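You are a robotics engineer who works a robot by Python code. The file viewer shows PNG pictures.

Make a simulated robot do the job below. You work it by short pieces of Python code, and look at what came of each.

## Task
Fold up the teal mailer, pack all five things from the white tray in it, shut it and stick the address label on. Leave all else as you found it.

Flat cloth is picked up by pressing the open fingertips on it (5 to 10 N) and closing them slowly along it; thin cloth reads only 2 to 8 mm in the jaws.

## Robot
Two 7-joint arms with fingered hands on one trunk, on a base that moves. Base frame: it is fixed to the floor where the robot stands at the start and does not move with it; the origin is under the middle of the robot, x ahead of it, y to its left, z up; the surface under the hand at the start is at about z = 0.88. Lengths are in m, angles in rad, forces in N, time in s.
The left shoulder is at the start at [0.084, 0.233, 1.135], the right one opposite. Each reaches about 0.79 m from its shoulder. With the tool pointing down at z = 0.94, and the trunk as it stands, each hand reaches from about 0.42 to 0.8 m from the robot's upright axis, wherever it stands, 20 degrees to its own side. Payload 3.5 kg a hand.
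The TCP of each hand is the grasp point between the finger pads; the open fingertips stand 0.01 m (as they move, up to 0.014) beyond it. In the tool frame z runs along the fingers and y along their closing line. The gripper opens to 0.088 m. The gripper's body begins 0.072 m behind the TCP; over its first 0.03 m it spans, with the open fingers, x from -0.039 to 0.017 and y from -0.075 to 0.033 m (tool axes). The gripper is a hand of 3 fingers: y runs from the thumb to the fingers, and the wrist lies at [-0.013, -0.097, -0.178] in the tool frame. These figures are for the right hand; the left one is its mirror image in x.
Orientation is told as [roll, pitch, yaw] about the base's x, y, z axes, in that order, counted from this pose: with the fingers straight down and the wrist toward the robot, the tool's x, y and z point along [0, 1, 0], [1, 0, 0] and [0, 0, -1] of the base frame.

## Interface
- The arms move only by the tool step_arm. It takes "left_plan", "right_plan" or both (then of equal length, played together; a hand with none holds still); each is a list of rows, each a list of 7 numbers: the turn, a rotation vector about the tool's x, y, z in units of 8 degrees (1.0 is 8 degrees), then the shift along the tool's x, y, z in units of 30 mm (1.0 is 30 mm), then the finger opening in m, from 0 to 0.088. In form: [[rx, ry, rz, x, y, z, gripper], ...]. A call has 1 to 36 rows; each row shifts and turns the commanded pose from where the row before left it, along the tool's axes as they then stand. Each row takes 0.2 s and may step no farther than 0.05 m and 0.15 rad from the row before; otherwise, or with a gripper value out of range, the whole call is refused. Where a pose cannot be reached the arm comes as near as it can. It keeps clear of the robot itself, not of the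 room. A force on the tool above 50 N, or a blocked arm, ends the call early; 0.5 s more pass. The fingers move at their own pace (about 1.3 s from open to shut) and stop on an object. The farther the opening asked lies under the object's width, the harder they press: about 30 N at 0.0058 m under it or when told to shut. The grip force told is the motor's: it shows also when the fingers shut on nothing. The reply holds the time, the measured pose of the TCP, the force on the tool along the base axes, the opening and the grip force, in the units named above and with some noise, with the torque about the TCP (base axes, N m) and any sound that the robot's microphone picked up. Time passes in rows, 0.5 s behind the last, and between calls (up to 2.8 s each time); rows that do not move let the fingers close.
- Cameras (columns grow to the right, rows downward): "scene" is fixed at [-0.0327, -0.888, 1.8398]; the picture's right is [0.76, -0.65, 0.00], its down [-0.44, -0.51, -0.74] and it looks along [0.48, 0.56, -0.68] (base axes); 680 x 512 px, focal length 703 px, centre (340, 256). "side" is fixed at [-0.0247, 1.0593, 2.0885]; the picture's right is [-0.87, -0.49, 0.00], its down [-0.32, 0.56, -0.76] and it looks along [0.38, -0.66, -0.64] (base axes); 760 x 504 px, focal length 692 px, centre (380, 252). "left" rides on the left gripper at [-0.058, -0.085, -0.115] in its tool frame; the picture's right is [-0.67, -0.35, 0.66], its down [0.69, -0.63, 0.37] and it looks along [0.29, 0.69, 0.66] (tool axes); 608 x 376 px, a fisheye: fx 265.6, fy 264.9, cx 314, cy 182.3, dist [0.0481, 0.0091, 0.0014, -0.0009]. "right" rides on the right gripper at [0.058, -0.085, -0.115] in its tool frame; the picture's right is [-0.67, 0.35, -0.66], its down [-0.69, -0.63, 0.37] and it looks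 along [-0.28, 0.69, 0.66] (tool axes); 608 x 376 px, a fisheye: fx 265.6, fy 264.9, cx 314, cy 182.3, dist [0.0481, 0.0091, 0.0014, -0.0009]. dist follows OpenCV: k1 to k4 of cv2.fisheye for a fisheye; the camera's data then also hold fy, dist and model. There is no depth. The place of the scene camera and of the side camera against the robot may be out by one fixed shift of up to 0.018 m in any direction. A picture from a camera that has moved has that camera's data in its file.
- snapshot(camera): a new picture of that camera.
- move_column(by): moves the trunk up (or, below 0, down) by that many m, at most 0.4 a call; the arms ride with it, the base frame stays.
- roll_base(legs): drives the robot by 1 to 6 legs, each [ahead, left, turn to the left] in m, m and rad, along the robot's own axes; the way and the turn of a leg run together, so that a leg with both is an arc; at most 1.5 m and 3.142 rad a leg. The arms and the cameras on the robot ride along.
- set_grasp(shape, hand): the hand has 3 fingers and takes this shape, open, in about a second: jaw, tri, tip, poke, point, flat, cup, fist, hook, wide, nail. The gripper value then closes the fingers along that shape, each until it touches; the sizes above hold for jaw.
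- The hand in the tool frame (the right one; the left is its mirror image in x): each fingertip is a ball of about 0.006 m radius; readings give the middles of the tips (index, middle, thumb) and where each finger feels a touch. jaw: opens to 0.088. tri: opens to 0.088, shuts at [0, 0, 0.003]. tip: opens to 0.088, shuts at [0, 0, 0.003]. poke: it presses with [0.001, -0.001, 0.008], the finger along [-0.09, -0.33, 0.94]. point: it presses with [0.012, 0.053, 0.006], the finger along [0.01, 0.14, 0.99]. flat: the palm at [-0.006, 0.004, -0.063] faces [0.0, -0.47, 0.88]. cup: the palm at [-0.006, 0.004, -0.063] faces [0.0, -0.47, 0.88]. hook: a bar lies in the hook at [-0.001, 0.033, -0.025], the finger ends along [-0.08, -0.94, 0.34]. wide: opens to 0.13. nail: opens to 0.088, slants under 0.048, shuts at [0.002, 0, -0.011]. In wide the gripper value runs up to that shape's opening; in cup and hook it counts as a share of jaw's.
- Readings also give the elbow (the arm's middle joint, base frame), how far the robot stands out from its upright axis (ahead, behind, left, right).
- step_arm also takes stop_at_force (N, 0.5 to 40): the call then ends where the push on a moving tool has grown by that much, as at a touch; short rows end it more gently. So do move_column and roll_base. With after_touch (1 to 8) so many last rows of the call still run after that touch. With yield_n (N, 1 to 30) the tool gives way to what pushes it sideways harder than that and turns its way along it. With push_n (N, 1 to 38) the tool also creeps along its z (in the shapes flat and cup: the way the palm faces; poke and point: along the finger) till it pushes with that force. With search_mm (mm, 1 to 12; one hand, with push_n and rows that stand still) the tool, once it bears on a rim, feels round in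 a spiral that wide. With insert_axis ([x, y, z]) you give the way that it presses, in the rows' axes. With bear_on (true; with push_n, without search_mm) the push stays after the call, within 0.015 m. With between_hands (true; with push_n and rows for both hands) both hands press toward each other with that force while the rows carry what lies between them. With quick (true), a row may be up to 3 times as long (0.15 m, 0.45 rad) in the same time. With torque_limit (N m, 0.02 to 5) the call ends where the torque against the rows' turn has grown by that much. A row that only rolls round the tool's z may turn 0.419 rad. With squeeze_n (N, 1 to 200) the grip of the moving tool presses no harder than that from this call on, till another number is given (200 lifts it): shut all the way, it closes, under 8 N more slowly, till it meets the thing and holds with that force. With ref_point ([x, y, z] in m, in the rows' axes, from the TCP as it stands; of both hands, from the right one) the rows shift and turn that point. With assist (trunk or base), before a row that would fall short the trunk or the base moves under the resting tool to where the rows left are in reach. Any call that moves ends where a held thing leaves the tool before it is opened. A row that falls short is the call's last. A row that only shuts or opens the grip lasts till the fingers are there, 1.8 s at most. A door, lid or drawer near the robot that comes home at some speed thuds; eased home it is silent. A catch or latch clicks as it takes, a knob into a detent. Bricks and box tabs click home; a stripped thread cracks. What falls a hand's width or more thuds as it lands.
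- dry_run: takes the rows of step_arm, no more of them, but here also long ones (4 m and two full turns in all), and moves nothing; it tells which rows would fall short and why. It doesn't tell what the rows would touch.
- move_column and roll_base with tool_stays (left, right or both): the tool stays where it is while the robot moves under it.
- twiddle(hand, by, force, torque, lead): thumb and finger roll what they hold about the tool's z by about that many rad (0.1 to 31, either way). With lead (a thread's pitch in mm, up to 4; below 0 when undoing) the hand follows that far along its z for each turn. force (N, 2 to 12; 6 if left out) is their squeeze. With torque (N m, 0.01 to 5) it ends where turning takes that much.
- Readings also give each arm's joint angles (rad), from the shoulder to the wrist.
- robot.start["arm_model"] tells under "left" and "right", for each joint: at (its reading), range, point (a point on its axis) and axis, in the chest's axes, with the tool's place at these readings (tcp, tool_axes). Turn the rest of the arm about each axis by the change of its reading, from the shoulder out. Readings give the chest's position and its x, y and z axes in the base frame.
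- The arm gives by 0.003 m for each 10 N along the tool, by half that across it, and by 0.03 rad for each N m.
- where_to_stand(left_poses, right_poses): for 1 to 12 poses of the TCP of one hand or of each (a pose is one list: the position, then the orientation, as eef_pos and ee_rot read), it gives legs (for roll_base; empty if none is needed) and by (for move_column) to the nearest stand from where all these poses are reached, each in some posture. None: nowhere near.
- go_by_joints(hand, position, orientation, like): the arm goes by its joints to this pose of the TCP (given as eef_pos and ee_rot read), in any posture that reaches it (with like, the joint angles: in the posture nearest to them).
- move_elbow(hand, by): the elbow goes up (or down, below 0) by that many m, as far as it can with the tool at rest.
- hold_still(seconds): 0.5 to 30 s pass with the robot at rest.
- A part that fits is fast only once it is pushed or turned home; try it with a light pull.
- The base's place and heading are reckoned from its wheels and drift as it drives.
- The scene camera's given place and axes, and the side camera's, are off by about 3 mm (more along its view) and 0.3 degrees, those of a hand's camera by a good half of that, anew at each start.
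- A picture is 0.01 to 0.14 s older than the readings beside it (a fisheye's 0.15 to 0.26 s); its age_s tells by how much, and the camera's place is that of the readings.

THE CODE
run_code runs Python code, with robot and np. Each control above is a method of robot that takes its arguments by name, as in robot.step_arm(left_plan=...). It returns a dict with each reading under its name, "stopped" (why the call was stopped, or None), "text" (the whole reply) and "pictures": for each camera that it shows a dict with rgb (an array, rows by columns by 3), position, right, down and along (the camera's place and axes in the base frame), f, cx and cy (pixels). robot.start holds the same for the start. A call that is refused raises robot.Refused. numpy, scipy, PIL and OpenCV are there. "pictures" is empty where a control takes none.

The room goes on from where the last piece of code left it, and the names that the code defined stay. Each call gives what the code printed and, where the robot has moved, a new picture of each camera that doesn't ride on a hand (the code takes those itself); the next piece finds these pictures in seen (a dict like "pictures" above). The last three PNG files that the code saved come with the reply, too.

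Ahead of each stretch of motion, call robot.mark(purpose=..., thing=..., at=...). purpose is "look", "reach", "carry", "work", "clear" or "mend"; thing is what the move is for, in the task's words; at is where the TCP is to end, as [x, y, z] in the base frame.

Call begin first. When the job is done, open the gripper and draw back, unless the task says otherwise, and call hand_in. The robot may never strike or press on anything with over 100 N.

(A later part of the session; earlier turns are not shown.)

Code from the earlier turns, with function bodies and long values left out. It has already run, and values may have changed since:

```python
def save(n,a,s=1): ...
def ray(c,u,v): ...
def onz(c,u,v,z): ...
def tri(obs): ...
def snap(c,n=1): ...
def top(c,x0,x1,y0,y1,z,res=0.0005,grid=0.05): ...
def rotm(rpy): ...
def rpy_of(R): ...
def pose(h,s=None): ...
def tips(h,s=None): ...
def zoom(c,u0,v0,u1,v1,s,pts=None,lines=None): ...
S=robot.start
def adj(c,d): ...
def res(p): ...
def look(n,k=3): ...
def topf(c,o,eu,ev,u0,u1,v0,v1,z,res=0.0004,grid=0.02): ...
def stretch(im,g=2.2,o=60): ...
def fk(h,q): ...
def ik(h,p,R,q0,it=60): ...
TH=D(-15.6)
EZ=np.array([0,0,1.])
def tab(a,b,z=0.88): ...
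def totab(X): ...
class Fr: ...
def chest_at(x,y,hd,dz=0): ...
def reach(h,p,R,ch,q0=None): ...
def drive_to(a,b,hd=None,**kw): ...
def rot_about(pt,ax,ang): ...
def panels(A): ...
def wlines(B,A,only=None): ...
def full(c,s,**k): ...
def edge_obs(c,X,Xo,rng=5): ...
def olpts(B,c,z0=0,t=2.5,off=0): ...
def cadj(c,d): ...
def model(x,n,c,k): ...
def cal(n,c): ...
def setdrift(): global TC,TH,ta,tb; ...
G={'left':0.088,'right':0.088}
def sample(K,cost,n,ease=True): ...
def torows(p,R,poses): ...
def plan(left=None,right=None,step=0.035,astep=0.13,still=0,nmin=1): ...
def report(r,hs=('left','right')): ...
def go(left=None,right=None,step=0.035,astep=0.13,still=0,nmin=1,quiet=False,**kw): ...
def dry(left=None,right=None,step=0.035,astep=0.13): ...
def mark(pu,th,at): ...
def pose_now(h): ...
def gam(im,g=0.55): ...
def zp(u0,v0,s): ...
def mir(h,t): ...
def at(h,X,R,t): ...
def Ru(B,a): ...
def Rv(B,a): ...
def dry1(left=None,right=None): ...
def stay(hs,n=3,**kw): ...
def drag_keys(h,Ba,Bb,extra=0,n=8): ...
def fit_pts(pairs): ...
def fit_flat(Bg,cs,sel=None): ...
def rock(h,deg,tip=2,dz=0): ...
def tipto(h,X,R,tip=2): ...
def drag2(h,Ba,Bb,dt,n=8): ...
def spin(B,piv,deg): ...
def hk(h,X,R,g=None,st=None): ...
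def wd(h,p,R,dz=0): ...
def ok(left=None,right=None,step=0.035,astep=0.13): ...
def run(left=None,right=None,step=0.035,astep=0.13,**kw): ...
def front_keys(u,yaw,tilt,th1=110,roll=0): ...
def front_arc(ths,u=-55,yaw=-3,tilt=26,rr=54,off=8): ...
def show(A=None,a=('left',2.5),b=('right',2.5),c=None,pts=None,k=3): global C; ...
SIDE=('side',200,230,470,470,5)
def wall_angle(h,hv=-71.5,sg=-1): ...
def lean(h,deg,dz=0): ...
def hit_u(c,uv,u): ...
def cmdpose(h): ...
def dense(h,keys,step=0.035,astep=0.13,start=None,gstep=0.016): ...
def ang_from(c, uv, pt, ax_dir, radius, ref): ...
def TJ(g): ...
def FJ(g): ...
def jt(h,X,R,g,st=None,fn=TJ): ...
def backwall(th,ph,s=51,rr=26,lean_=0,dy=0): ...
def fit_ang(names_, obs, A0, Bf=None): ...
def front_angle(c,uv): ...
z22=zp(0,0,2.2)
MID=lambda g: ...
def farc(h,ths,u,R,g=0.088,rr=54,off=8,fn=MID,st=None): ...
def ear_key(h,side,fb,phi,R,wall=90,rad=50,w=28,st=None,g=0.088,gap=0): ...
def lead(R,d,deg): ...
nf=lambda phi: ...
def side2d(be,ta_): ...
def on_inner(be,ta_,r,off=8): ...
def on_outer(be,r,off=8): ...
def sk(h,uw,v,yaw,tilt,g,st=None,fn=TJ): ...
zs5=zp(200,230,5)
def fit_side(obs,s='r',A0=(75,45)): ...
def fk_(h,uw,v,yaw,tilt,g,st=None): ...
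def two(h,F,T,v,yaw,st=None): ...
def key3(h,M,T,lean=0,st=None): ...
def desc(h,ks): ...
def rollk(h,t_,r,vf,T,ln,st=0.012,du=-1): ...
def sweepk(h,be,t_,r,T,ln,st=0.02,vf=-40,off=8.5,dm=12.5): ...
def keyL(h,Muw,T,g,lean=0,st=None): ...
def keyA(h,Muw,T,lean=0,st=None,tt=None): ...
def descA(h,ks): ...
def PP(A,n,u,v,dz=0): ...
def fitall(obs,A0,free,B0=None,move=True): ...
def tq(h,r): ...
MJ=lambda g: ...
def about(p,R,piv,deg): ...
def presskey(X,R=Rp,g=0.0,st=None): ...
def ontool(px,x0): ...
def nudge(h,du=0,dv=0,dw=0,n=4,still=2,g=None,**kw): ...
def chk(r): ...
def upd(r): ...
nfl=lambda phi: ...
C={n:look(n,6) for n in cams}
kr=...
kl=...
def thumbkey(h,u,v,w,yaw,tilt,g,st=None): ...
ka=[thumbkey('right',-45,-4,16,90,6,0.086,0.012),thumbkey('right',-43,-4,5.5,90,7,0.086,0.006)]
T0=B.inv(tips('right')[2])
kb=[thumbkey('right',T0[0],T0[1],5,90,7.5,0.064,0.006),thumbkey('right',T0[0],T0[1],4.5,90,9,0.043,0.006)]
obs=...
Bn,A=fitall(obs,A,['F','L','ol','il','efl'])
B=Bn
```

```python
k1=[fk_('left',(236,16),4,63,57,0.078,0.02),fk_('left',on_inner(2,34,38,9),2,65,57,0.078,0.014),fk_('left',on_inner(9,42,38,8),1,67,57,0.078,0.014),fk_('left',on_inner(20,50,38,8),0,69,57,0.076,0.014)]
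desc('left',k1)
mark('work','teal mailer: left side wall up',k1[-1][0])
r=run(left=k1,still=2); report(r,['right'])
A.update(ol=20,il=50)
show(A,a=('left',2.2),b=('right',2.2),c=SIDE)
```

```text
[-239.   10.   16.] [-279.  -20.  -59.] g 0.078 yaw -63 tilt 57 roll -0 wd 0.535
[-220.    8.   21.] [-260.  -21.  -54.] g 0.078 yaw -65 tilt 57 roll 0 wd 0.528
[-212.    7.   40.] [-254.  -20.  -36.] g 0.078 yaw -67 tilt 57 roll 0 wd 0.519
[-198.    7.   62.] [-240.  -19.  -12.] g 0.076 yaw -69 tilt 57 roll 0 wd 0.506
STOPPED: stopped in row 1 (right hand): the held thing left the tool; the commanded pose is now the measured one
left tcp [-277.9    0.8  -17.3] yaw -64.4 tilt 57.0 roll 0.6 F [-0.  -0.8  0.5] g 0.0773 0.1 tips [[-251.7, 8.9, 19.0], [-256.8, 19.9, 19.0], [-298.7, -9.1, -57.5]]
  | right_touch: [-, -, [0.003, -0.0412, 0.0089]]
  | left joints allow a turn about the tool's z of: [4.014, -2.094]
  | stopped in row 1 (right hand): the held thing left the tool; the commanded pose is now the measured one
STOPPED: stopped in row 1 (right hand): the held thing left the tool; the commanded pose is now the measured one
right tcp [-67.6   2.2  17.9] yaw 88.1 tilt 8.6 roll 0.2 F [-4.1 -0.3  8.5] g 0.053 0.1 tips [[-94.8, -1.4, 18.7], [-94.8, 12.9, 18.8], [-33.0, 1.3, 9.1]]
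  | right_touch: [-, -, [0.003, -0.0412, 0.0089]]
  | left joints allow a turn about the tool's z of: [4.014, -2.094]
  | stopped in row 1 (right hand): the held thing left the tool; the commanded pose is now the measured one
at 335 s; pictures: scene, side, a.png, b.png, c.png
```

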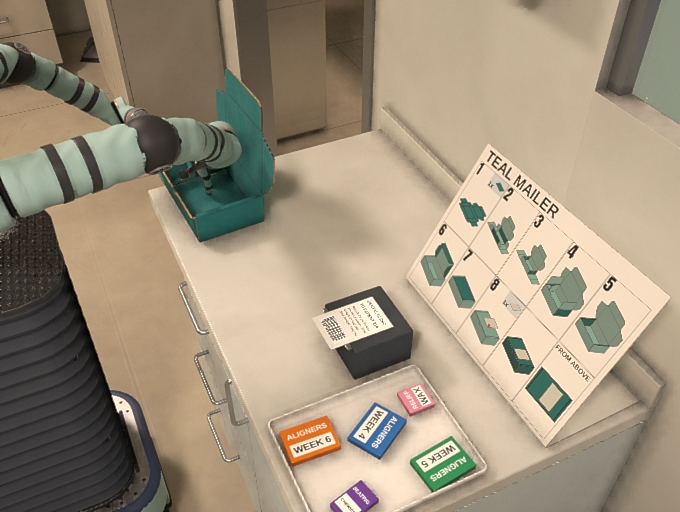

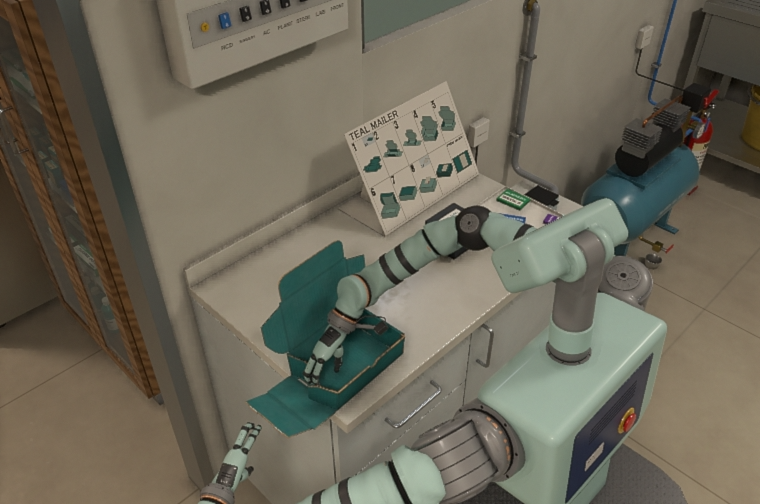

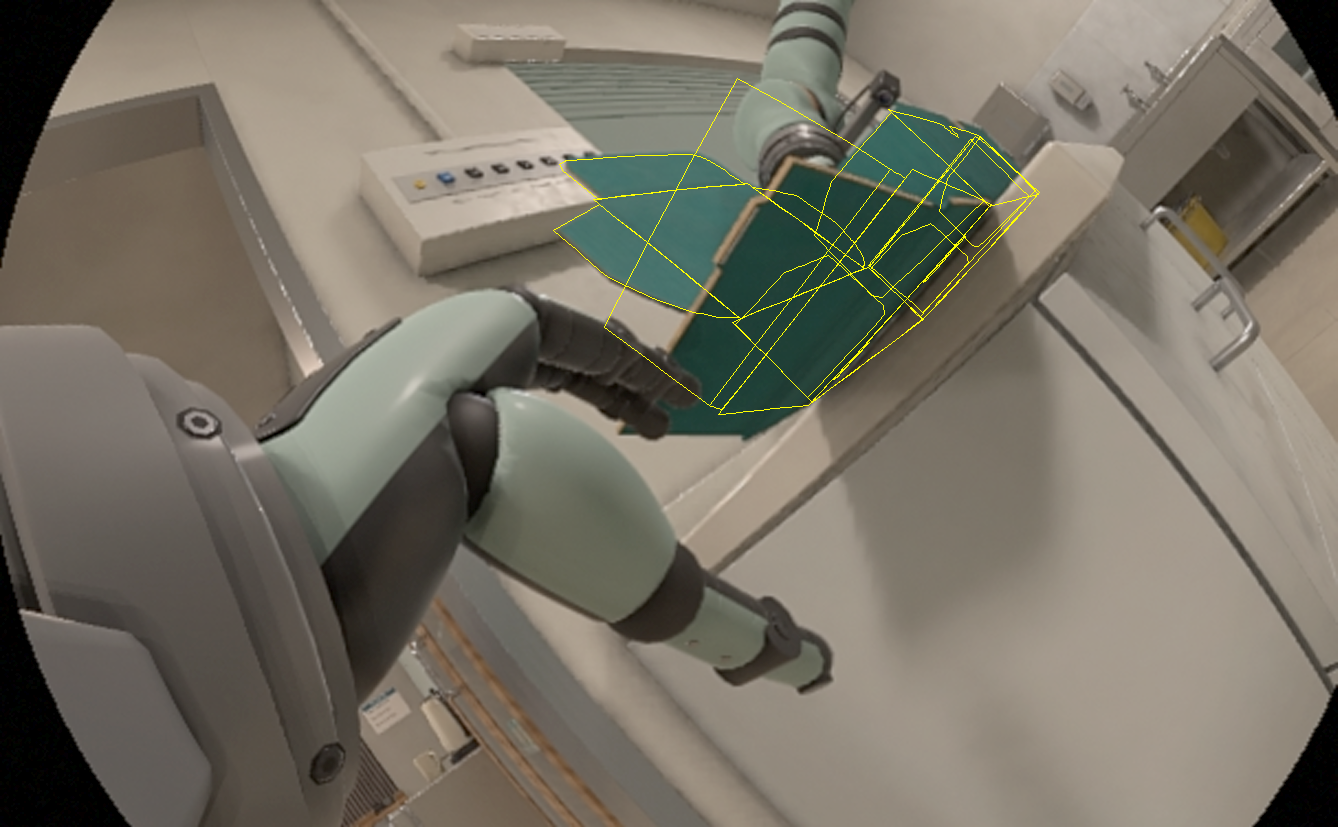

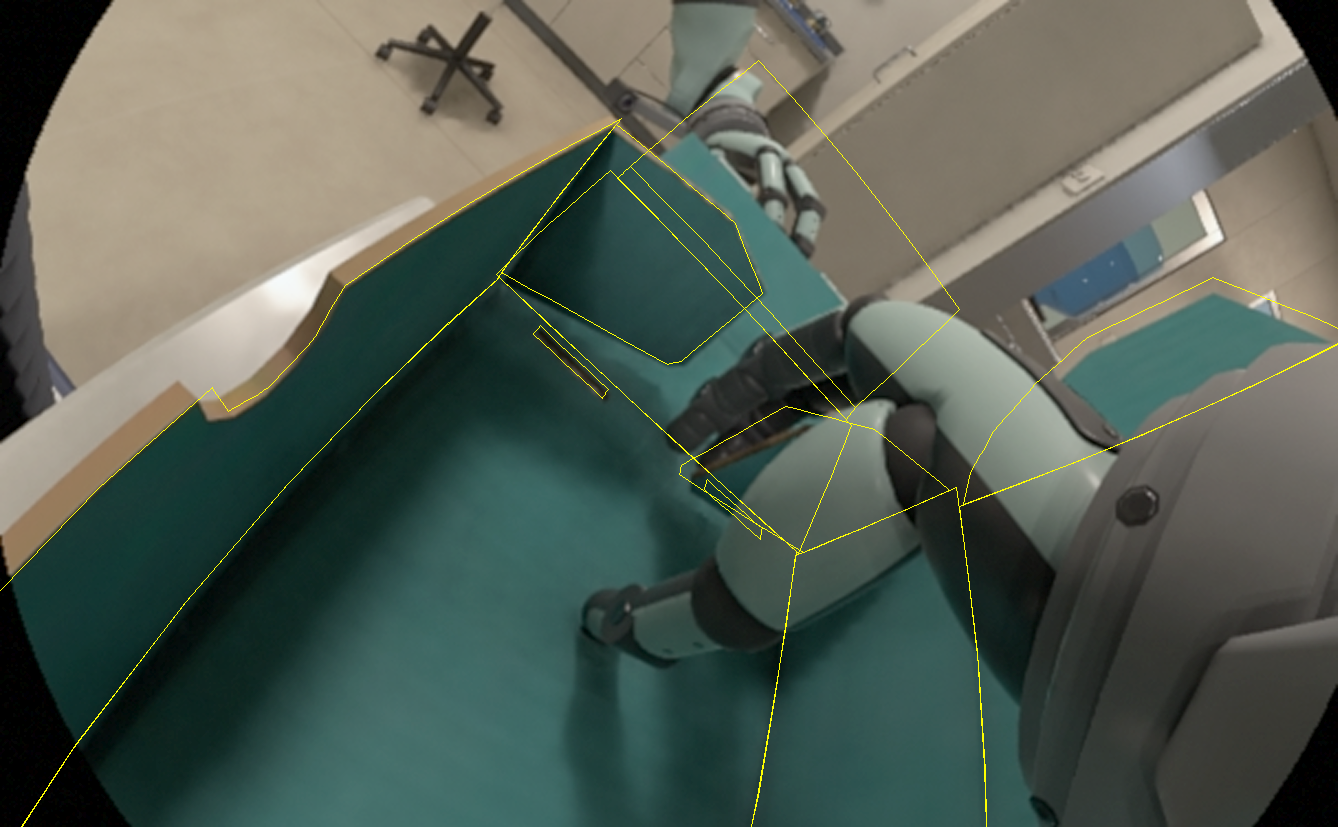

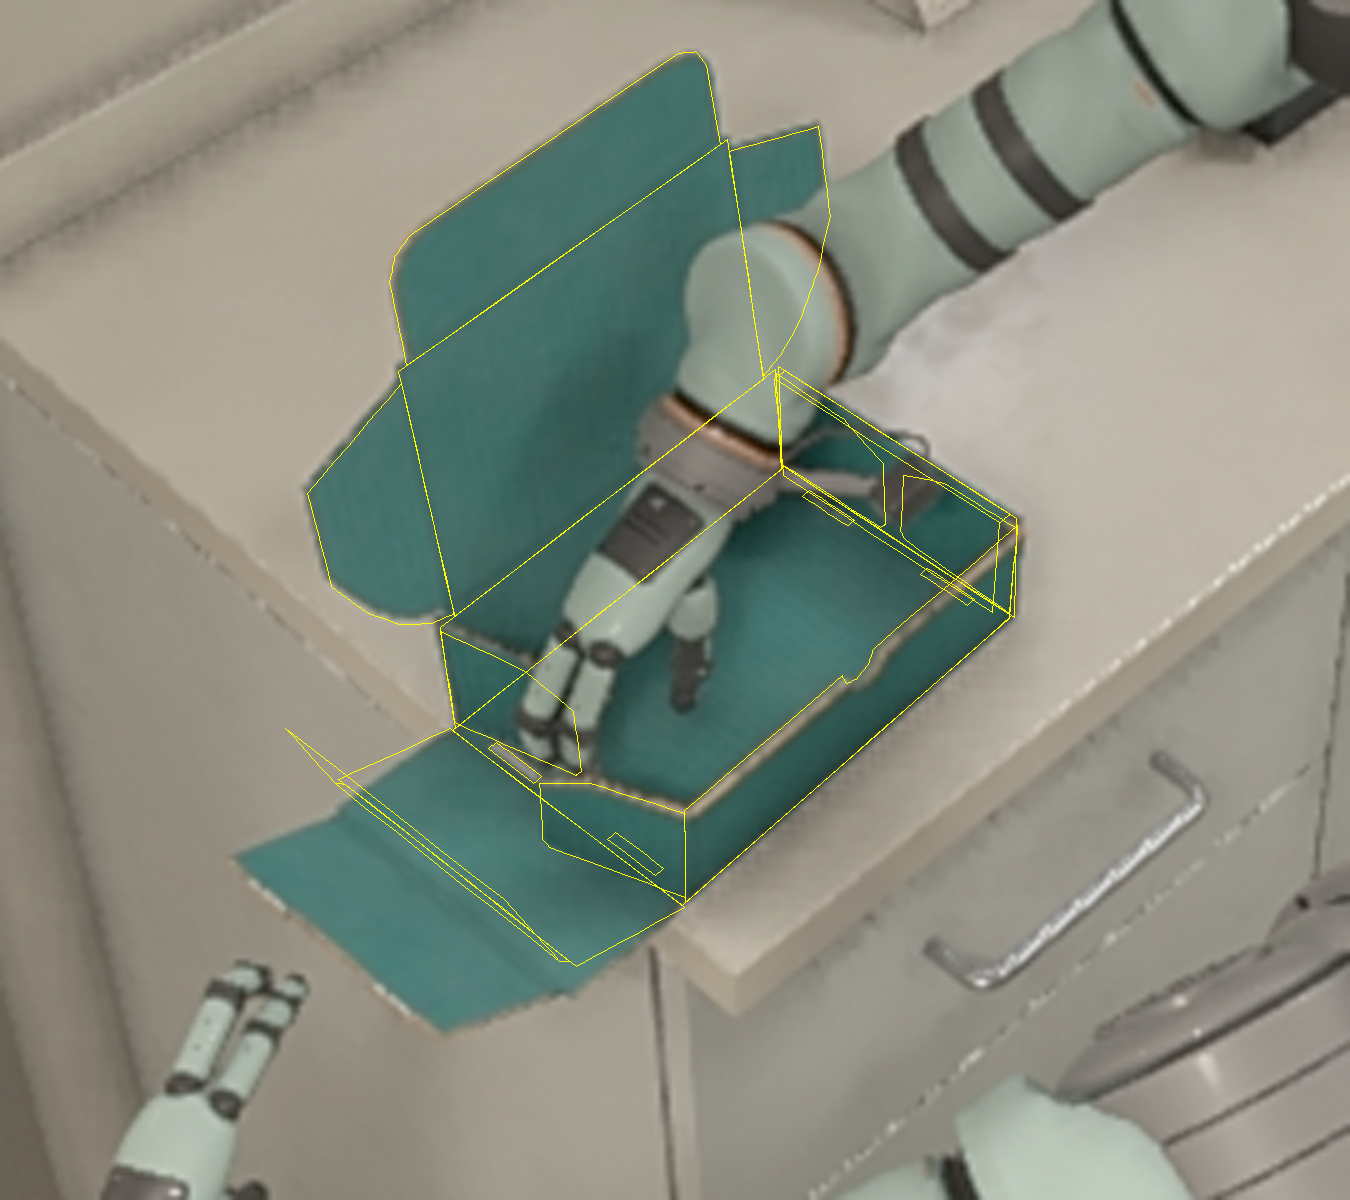

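```python
pr,Rr_=cmdpose('right'); G['right']=0.057
r=go(right=[(pr+0.002*B.u-0.001*EZ,Rr_,0.057)],still=3)
if not r['stopped']:
    mark('work','teal mailer: left side wall up',k1[-1][0])
    r=run(left=k1,still=2); report(r,['right'])
show(A,a=('left',2.2),b=('right',2.2),c=SIDE)
```

```text
right tcp [-65.9   2.1  15.1] yaw 88.3 tilt 8.8 roll 0.1 F [-2.5 -0.6  5.2] g 0.0347 0.0 tips [[-91.5, -1.5, 15.7], [-91.6, 11.4, 16.0], [-46.5, 1.3, 10.6]]
  | left_mean force: [-0.29, -0.09, 0.02]
  | right_mean force: [-0.04, 0.71, 5.82]
  | right_touch: [-, -, [0.0031, -0.0222, 0.0086]]
  | right joints allow a turn about the tool's z of: [1.222, -0.524]
left tcp [-217.7  -14.2   25.9] yaw -68.7 tilt 56.7 roll -0.1 F [-1.2 -0.2 -1.1] g 0.0752 0.0 tips [[-191.6, -8.7, 60.2], [-195.8, 4.0, 61.5], [-237.7, -22.1, -12.9]]
  | left_mean force: [-0.13, 1.23, -1.16]
  | left_touch: [[-0.0082, 0.0482, 0.0085], -, -]
  | right_mean force: [-1.28, -2.18, 9.42]
  | right_touch: [-, -, [0.0036, -0.0395, 0.0093]]
  | left joints allow a turn about the tool's z of: [4.189, -1.92]
right tcp [-63.7   4.1  16.5] yaw 88.2 tilt 8.3 roll 0.2 F [ 3.  -0.7  9.9] g 0.0551 0.0 tips [[-98.6, 0.7, 18.9], [-98.8, 13.7, 18.4], [-28.4, 1.7, 8.9]]
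  | left_mean force: [-0.13, 1.23, -1.16]
  | left_touch: [[-0.0082, 0.0482, 0.0085], -, -]
  | right_mean force: [-1.28, -2.18, 9.42]
  | right_touch: [-, -, [0.0036, -0.0395, 0.0093]]
  | left joints allow a turn about the tool's z of: [4.189, -1.92]
at 338 s; pictures: scene, side, a.png, b.png, c.png
```

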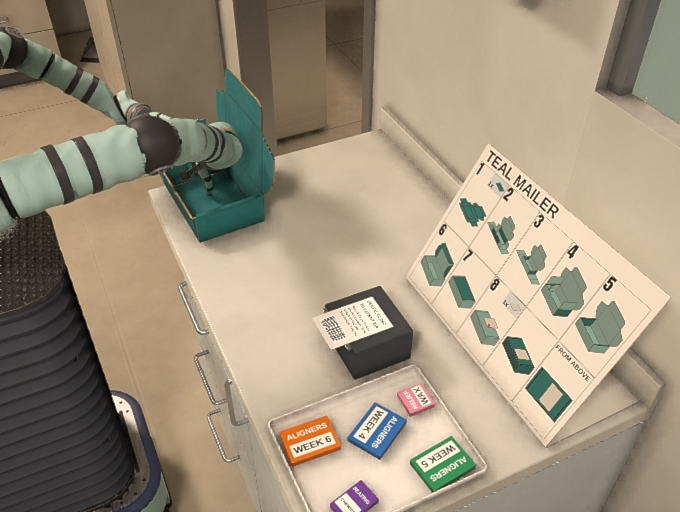

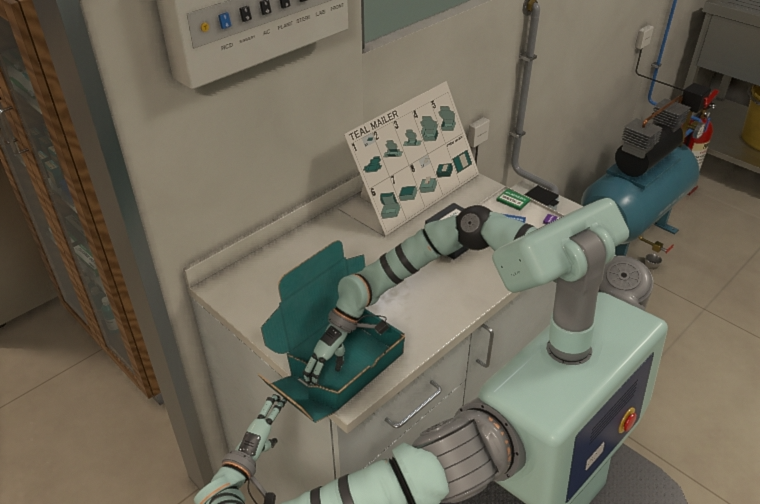

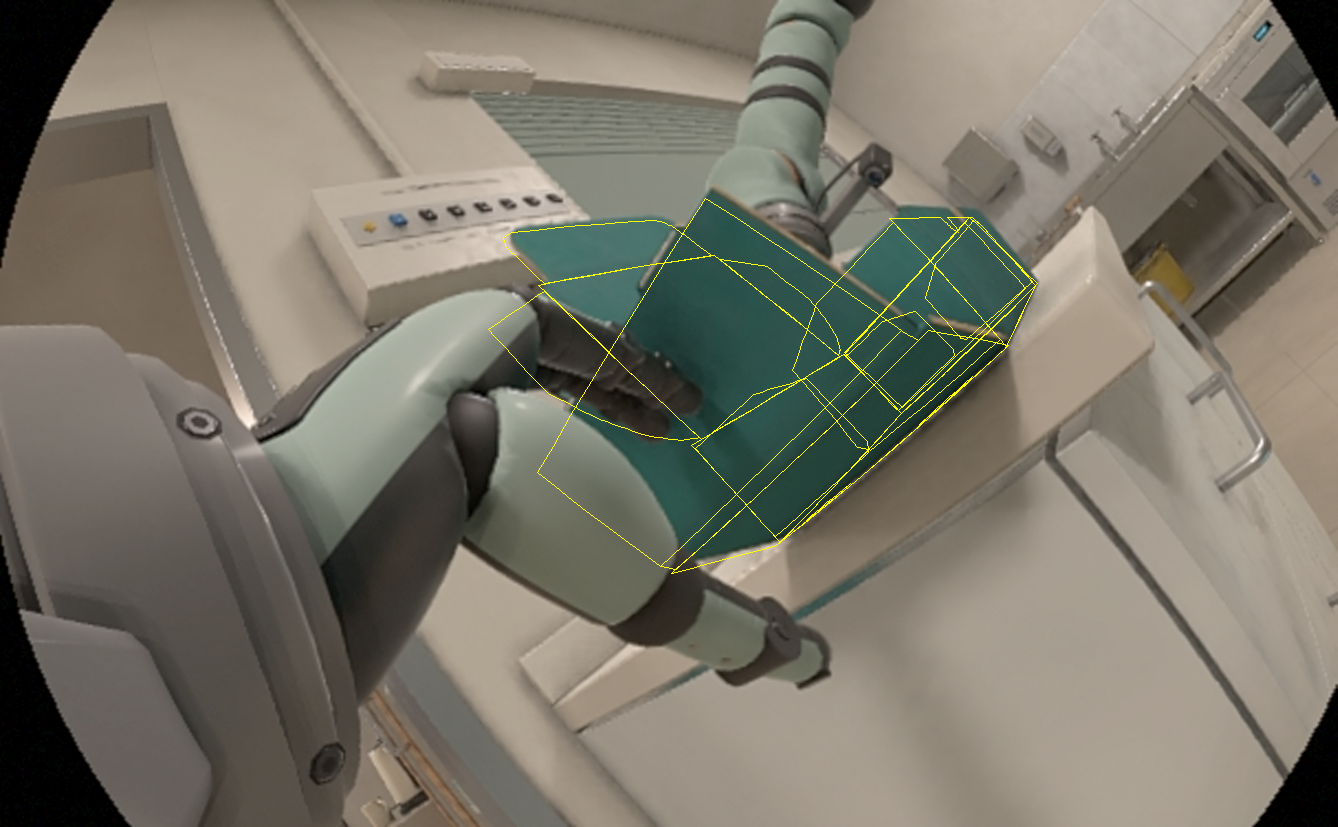

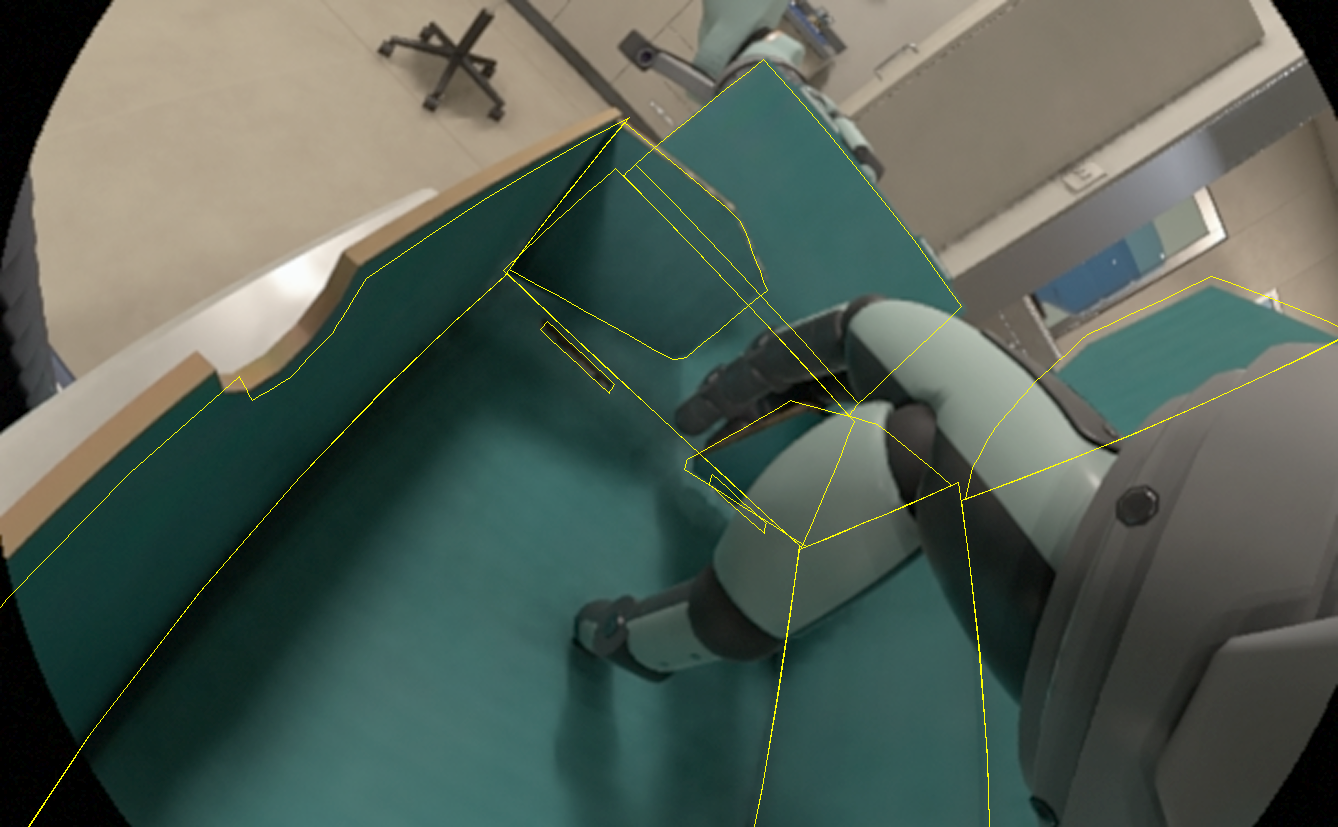

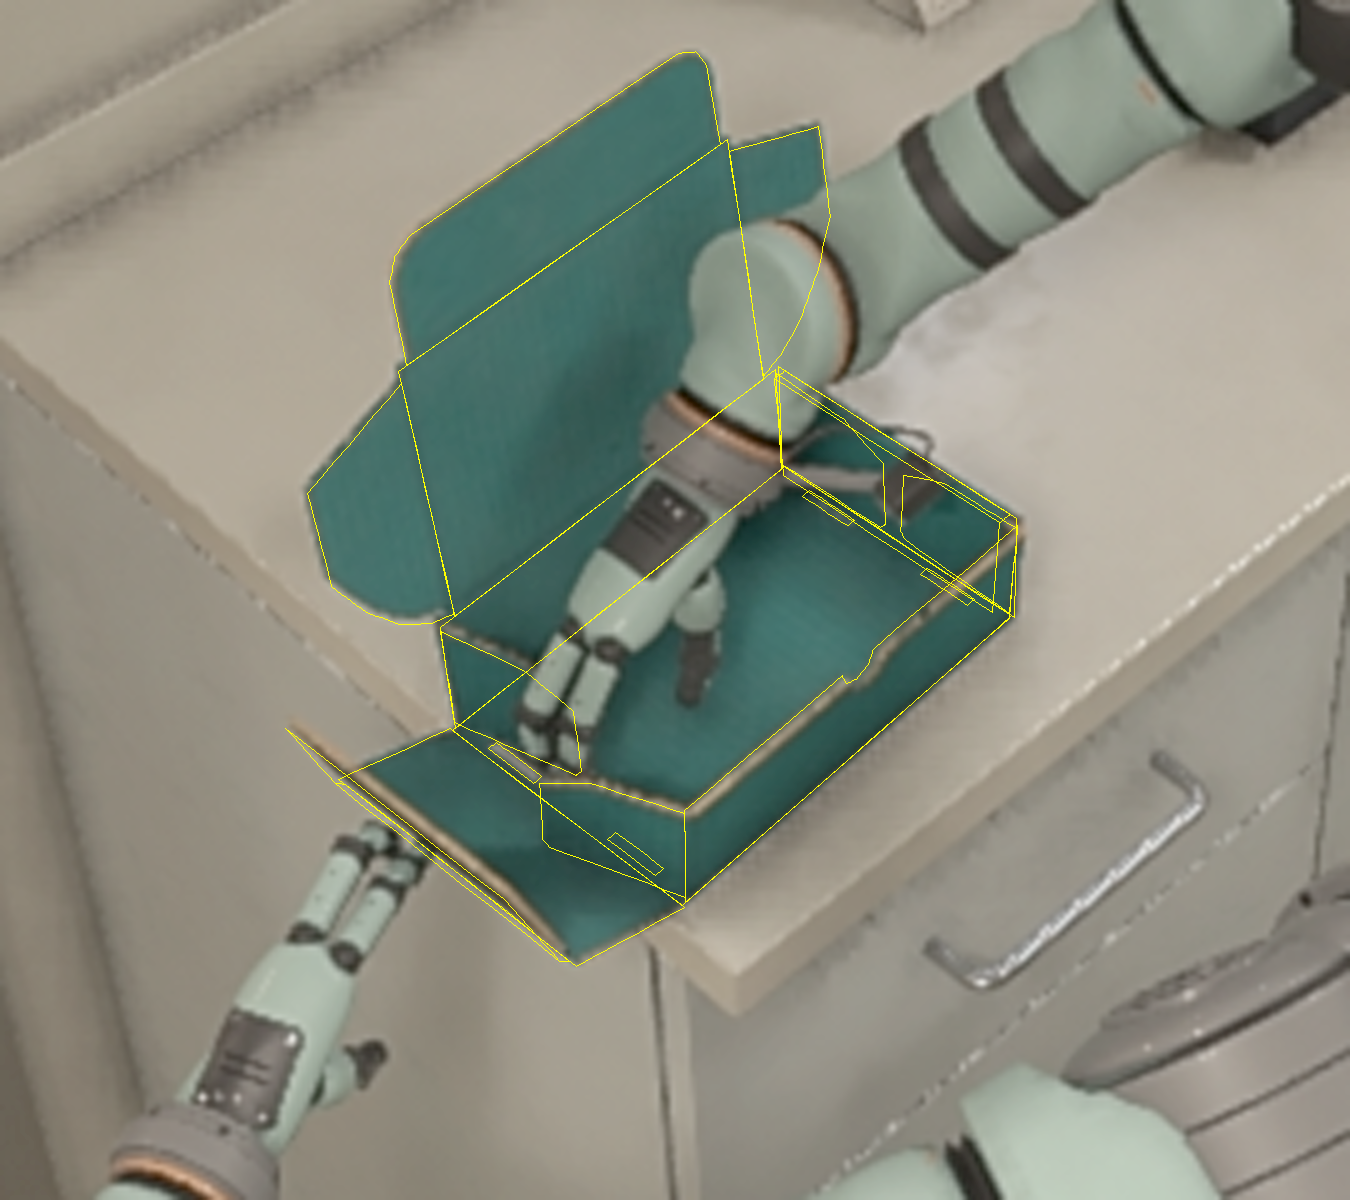

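```python
k2=[fk_('left',on_inner(31,55,37,8),0,72,57,0.075,0.014),fk_('left',on_inner(42,59,36,8),0,75,57,0.075,0.014)]
desc('left',k2)
mark('work','teal mailer: left side wall up',k2[-1][0])
r=run(left=k2,still=2); report(r,['right'])
A.update(ol=42,il=59,efl=82,F=83)
show(A,a=('left',2.2),b=('right',2.2),c=SIDE)
```

```text
[-181.    7.   78.] [-223.  -17.    5.] g 0.075 yaw -72 tilt 57 roll 0 wd 0.500
[-162.    7.   89.] [-206.  -14.   16.] g 0.075 yaw -75 tilt 57 roll 0 wd 0.497
left tcp [-186.1   -9.2   56.6] yaw -75.2 tilt 57.5 roll 0.1 F [-1.9 -1.2 -0.4] g 0.075 0.1 tips [[-159.1, -6.5, 92.3], [-162.7, 6.3, 92.6], [-206.3, -14.6, 17.5]]
  | left_mean force: [0.31, 1.7, -0.39]
  | left_touch: [[-0.0089, 0.0495, 0.008], -, -]
  | right_mean force: [-2.17, -2.88, 10.22]
  | right_touch: [-, -, [0.0033, -0.0395, 0.0089]]
  | left joints allow a turn about the tool's z of: [6.283, -1.222]
right tcp [-63.8   4.4  16.9] yaw 88.1 tilt 8.3 roll 0.1 F [ 2.6 -2.1 11.3] g 0.0571 0.1 tips [[-98.6, 1.0, 19.3], [-98.9, 14.0, 18.8], [-29.7, 3.4, 8.6]]
  | left_mean force: [0.31, 1.7, -0.39]
  | left_touch: [[-0.0089, 0.0495, 0.008], -, -]
  | right_mean force: [-2.17, -2.88, 10.22]
  | right_touch: [-, -, [0.0033, -0.0395, 0.0089]]
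  | left joints allow a turn about the tool's z of: [6.283, -1.222]
at 340 s; pictures: scene, side, a.png, b.png, c.png
```

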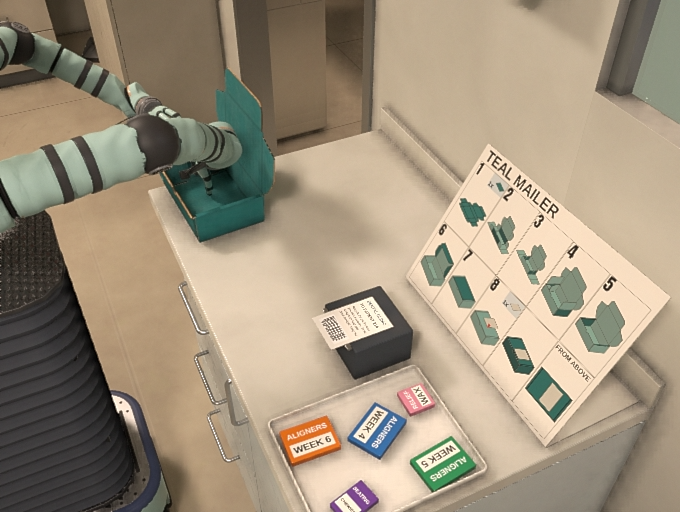

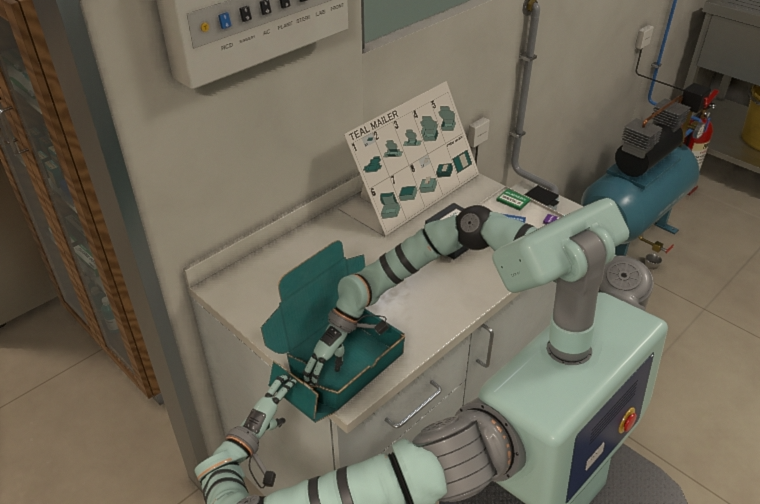

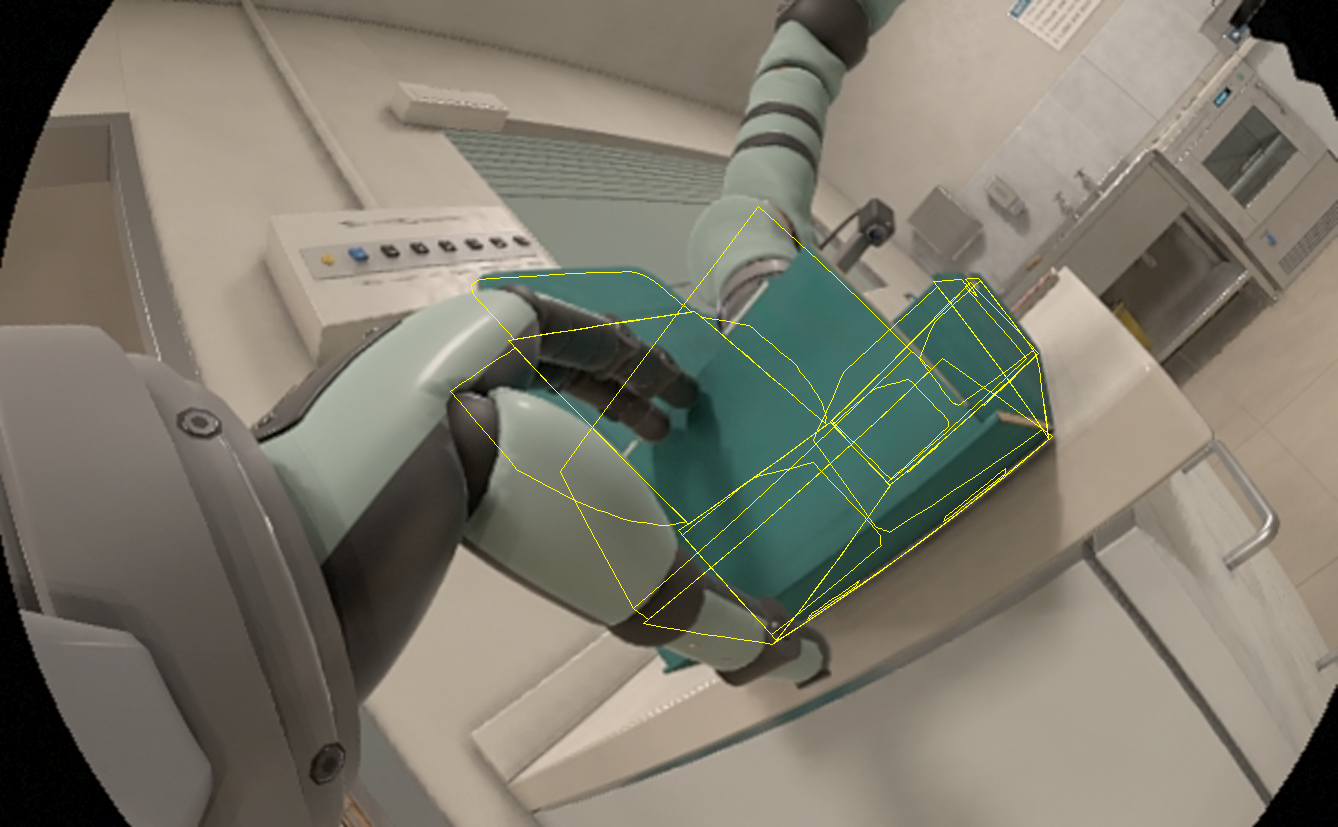

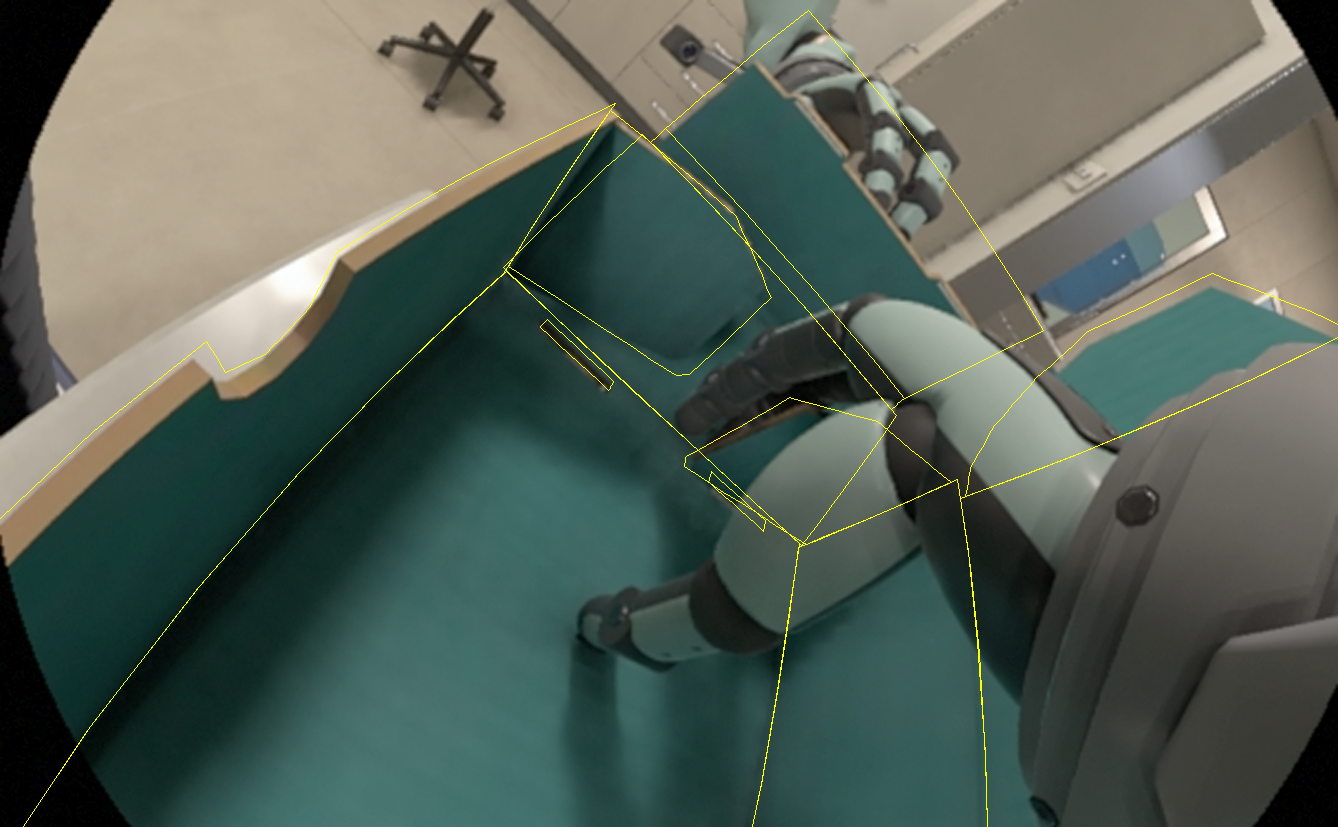

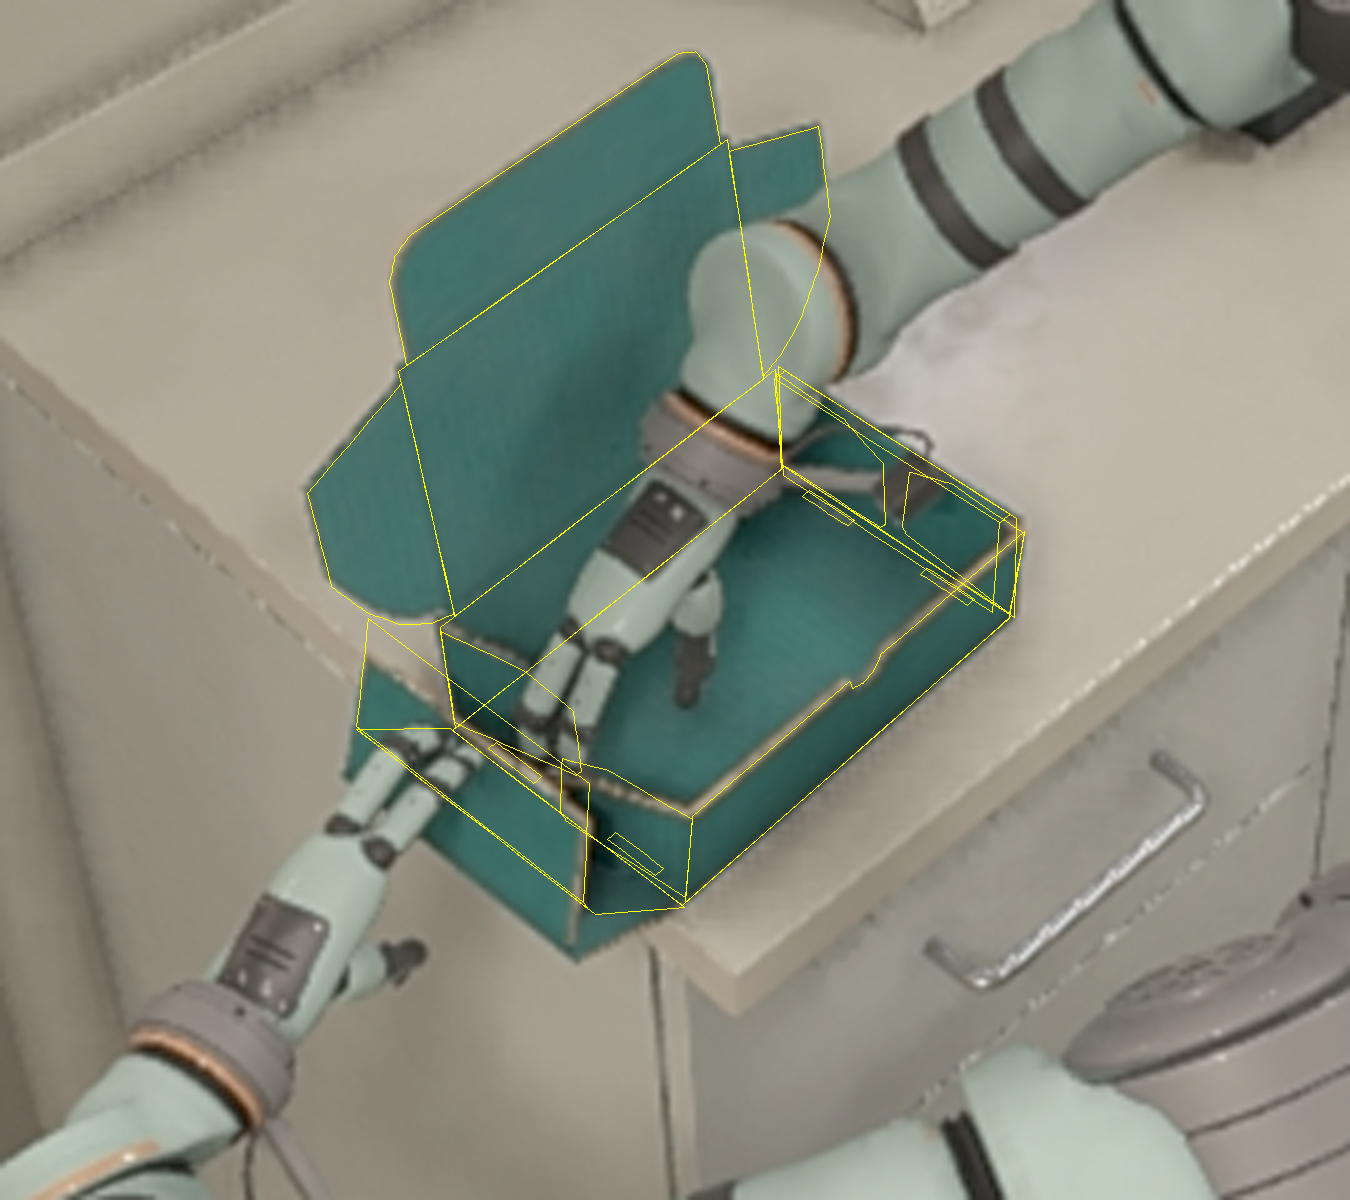

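```python
g=0.057
def fkey(u,v,tilt,wT,st=0.012):
    R=B.R(89,tilt); T=np.array([0,-0.0345,0.003]); I=np.array([0.005,0.0345,0.003]); d=B.inv(B.p(0,0,0)+R@(I-T))
    return (B.p(u-d[0],v-d[1],wT)-R@T,R,g,st)
ks=[fkey(-118,0.5,13,5.5),fkey(-140,-0.5,16,5.5),fkey(-142,-13,16,5.5),fkey(-120,-13,14,5),fkey(-98,-12.5,10,4.5)]
desc('right',ks)
mark('mend','teal mailer: draw the left front ear in',ks[-1][0])
r=run(right=ks,still=2,astep=0.07); report(r,['left'])
A.update(efl=100,ebl=95,B=86,L=-2,F=85)
show(A,a=('left',2.2),b=('right',2.2),c=SIDE)
```

```text
[-118.   14.   21.] [-51.   4.   5.] g 0.057 yaw 89 tilt 13 roll 0 wd 0.543
[-140.   13.   25.] [-74.   3.   5.] g 0.057 yaw 89 tilt 16 roll -0 wd 0.550
[-142.    1.   25.] [-76.  -9.   5.] g 0.057 yaw 89 tilt 16 roll -0 wd 0.540
[-120.    1.   22.] [-53.  -9.   5.] g 0.057 yaw 89 tilt 14 roll -0 wd 0.532
[-98.   1.  16.] [-30.  -9.   4.] g 0.057 yaw 89 tilt 10 roll -0 wd 0.526
right tcp [-65.  -11.1  19.8] yaw 88.9 tilt 10.3 roll -0.1 F [-5.5 -0.4 10.9] g 0.0599 0.0 tips [[-99.7, -15.0, 23.4], [-100.1, -2.0, 23.0], [-30.5, -13.1, 11.7]]
  | left_mean force: [-0.22, 0.06, 0.02]
  | right_mean force: [0.18, 4.78, 10.39]
  | right_touch: [-, -, [0.0051, -0.0389, 0.009]]
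  | right joints allow a turn about the tool's z of: [1.571, -0.698]
left tcp [-186.5   -9.2   56.4] yaw -75.3 tilt 57.5 roll 0.2 F [ 0.3 -0.3  0.7] g 0.0762 0.0 tips [[-159.4, -7.1, 90.0], [-163.1, 6.3, 92.4], [-206.7, -14.6, 17.3]]
  | left_mean force: [-0.22, 0.06, 0.02]
  | right_mean force: [0.18, 4.78, 10.39]
  | right_touch: [-, -, [0.0051, -0.0389, 0.009]]
  | right joints allow a turn about the tool's z of: [1.571, -0.698]
at 343 s; pictures: scene, side, a.png, b.png, c.png
```

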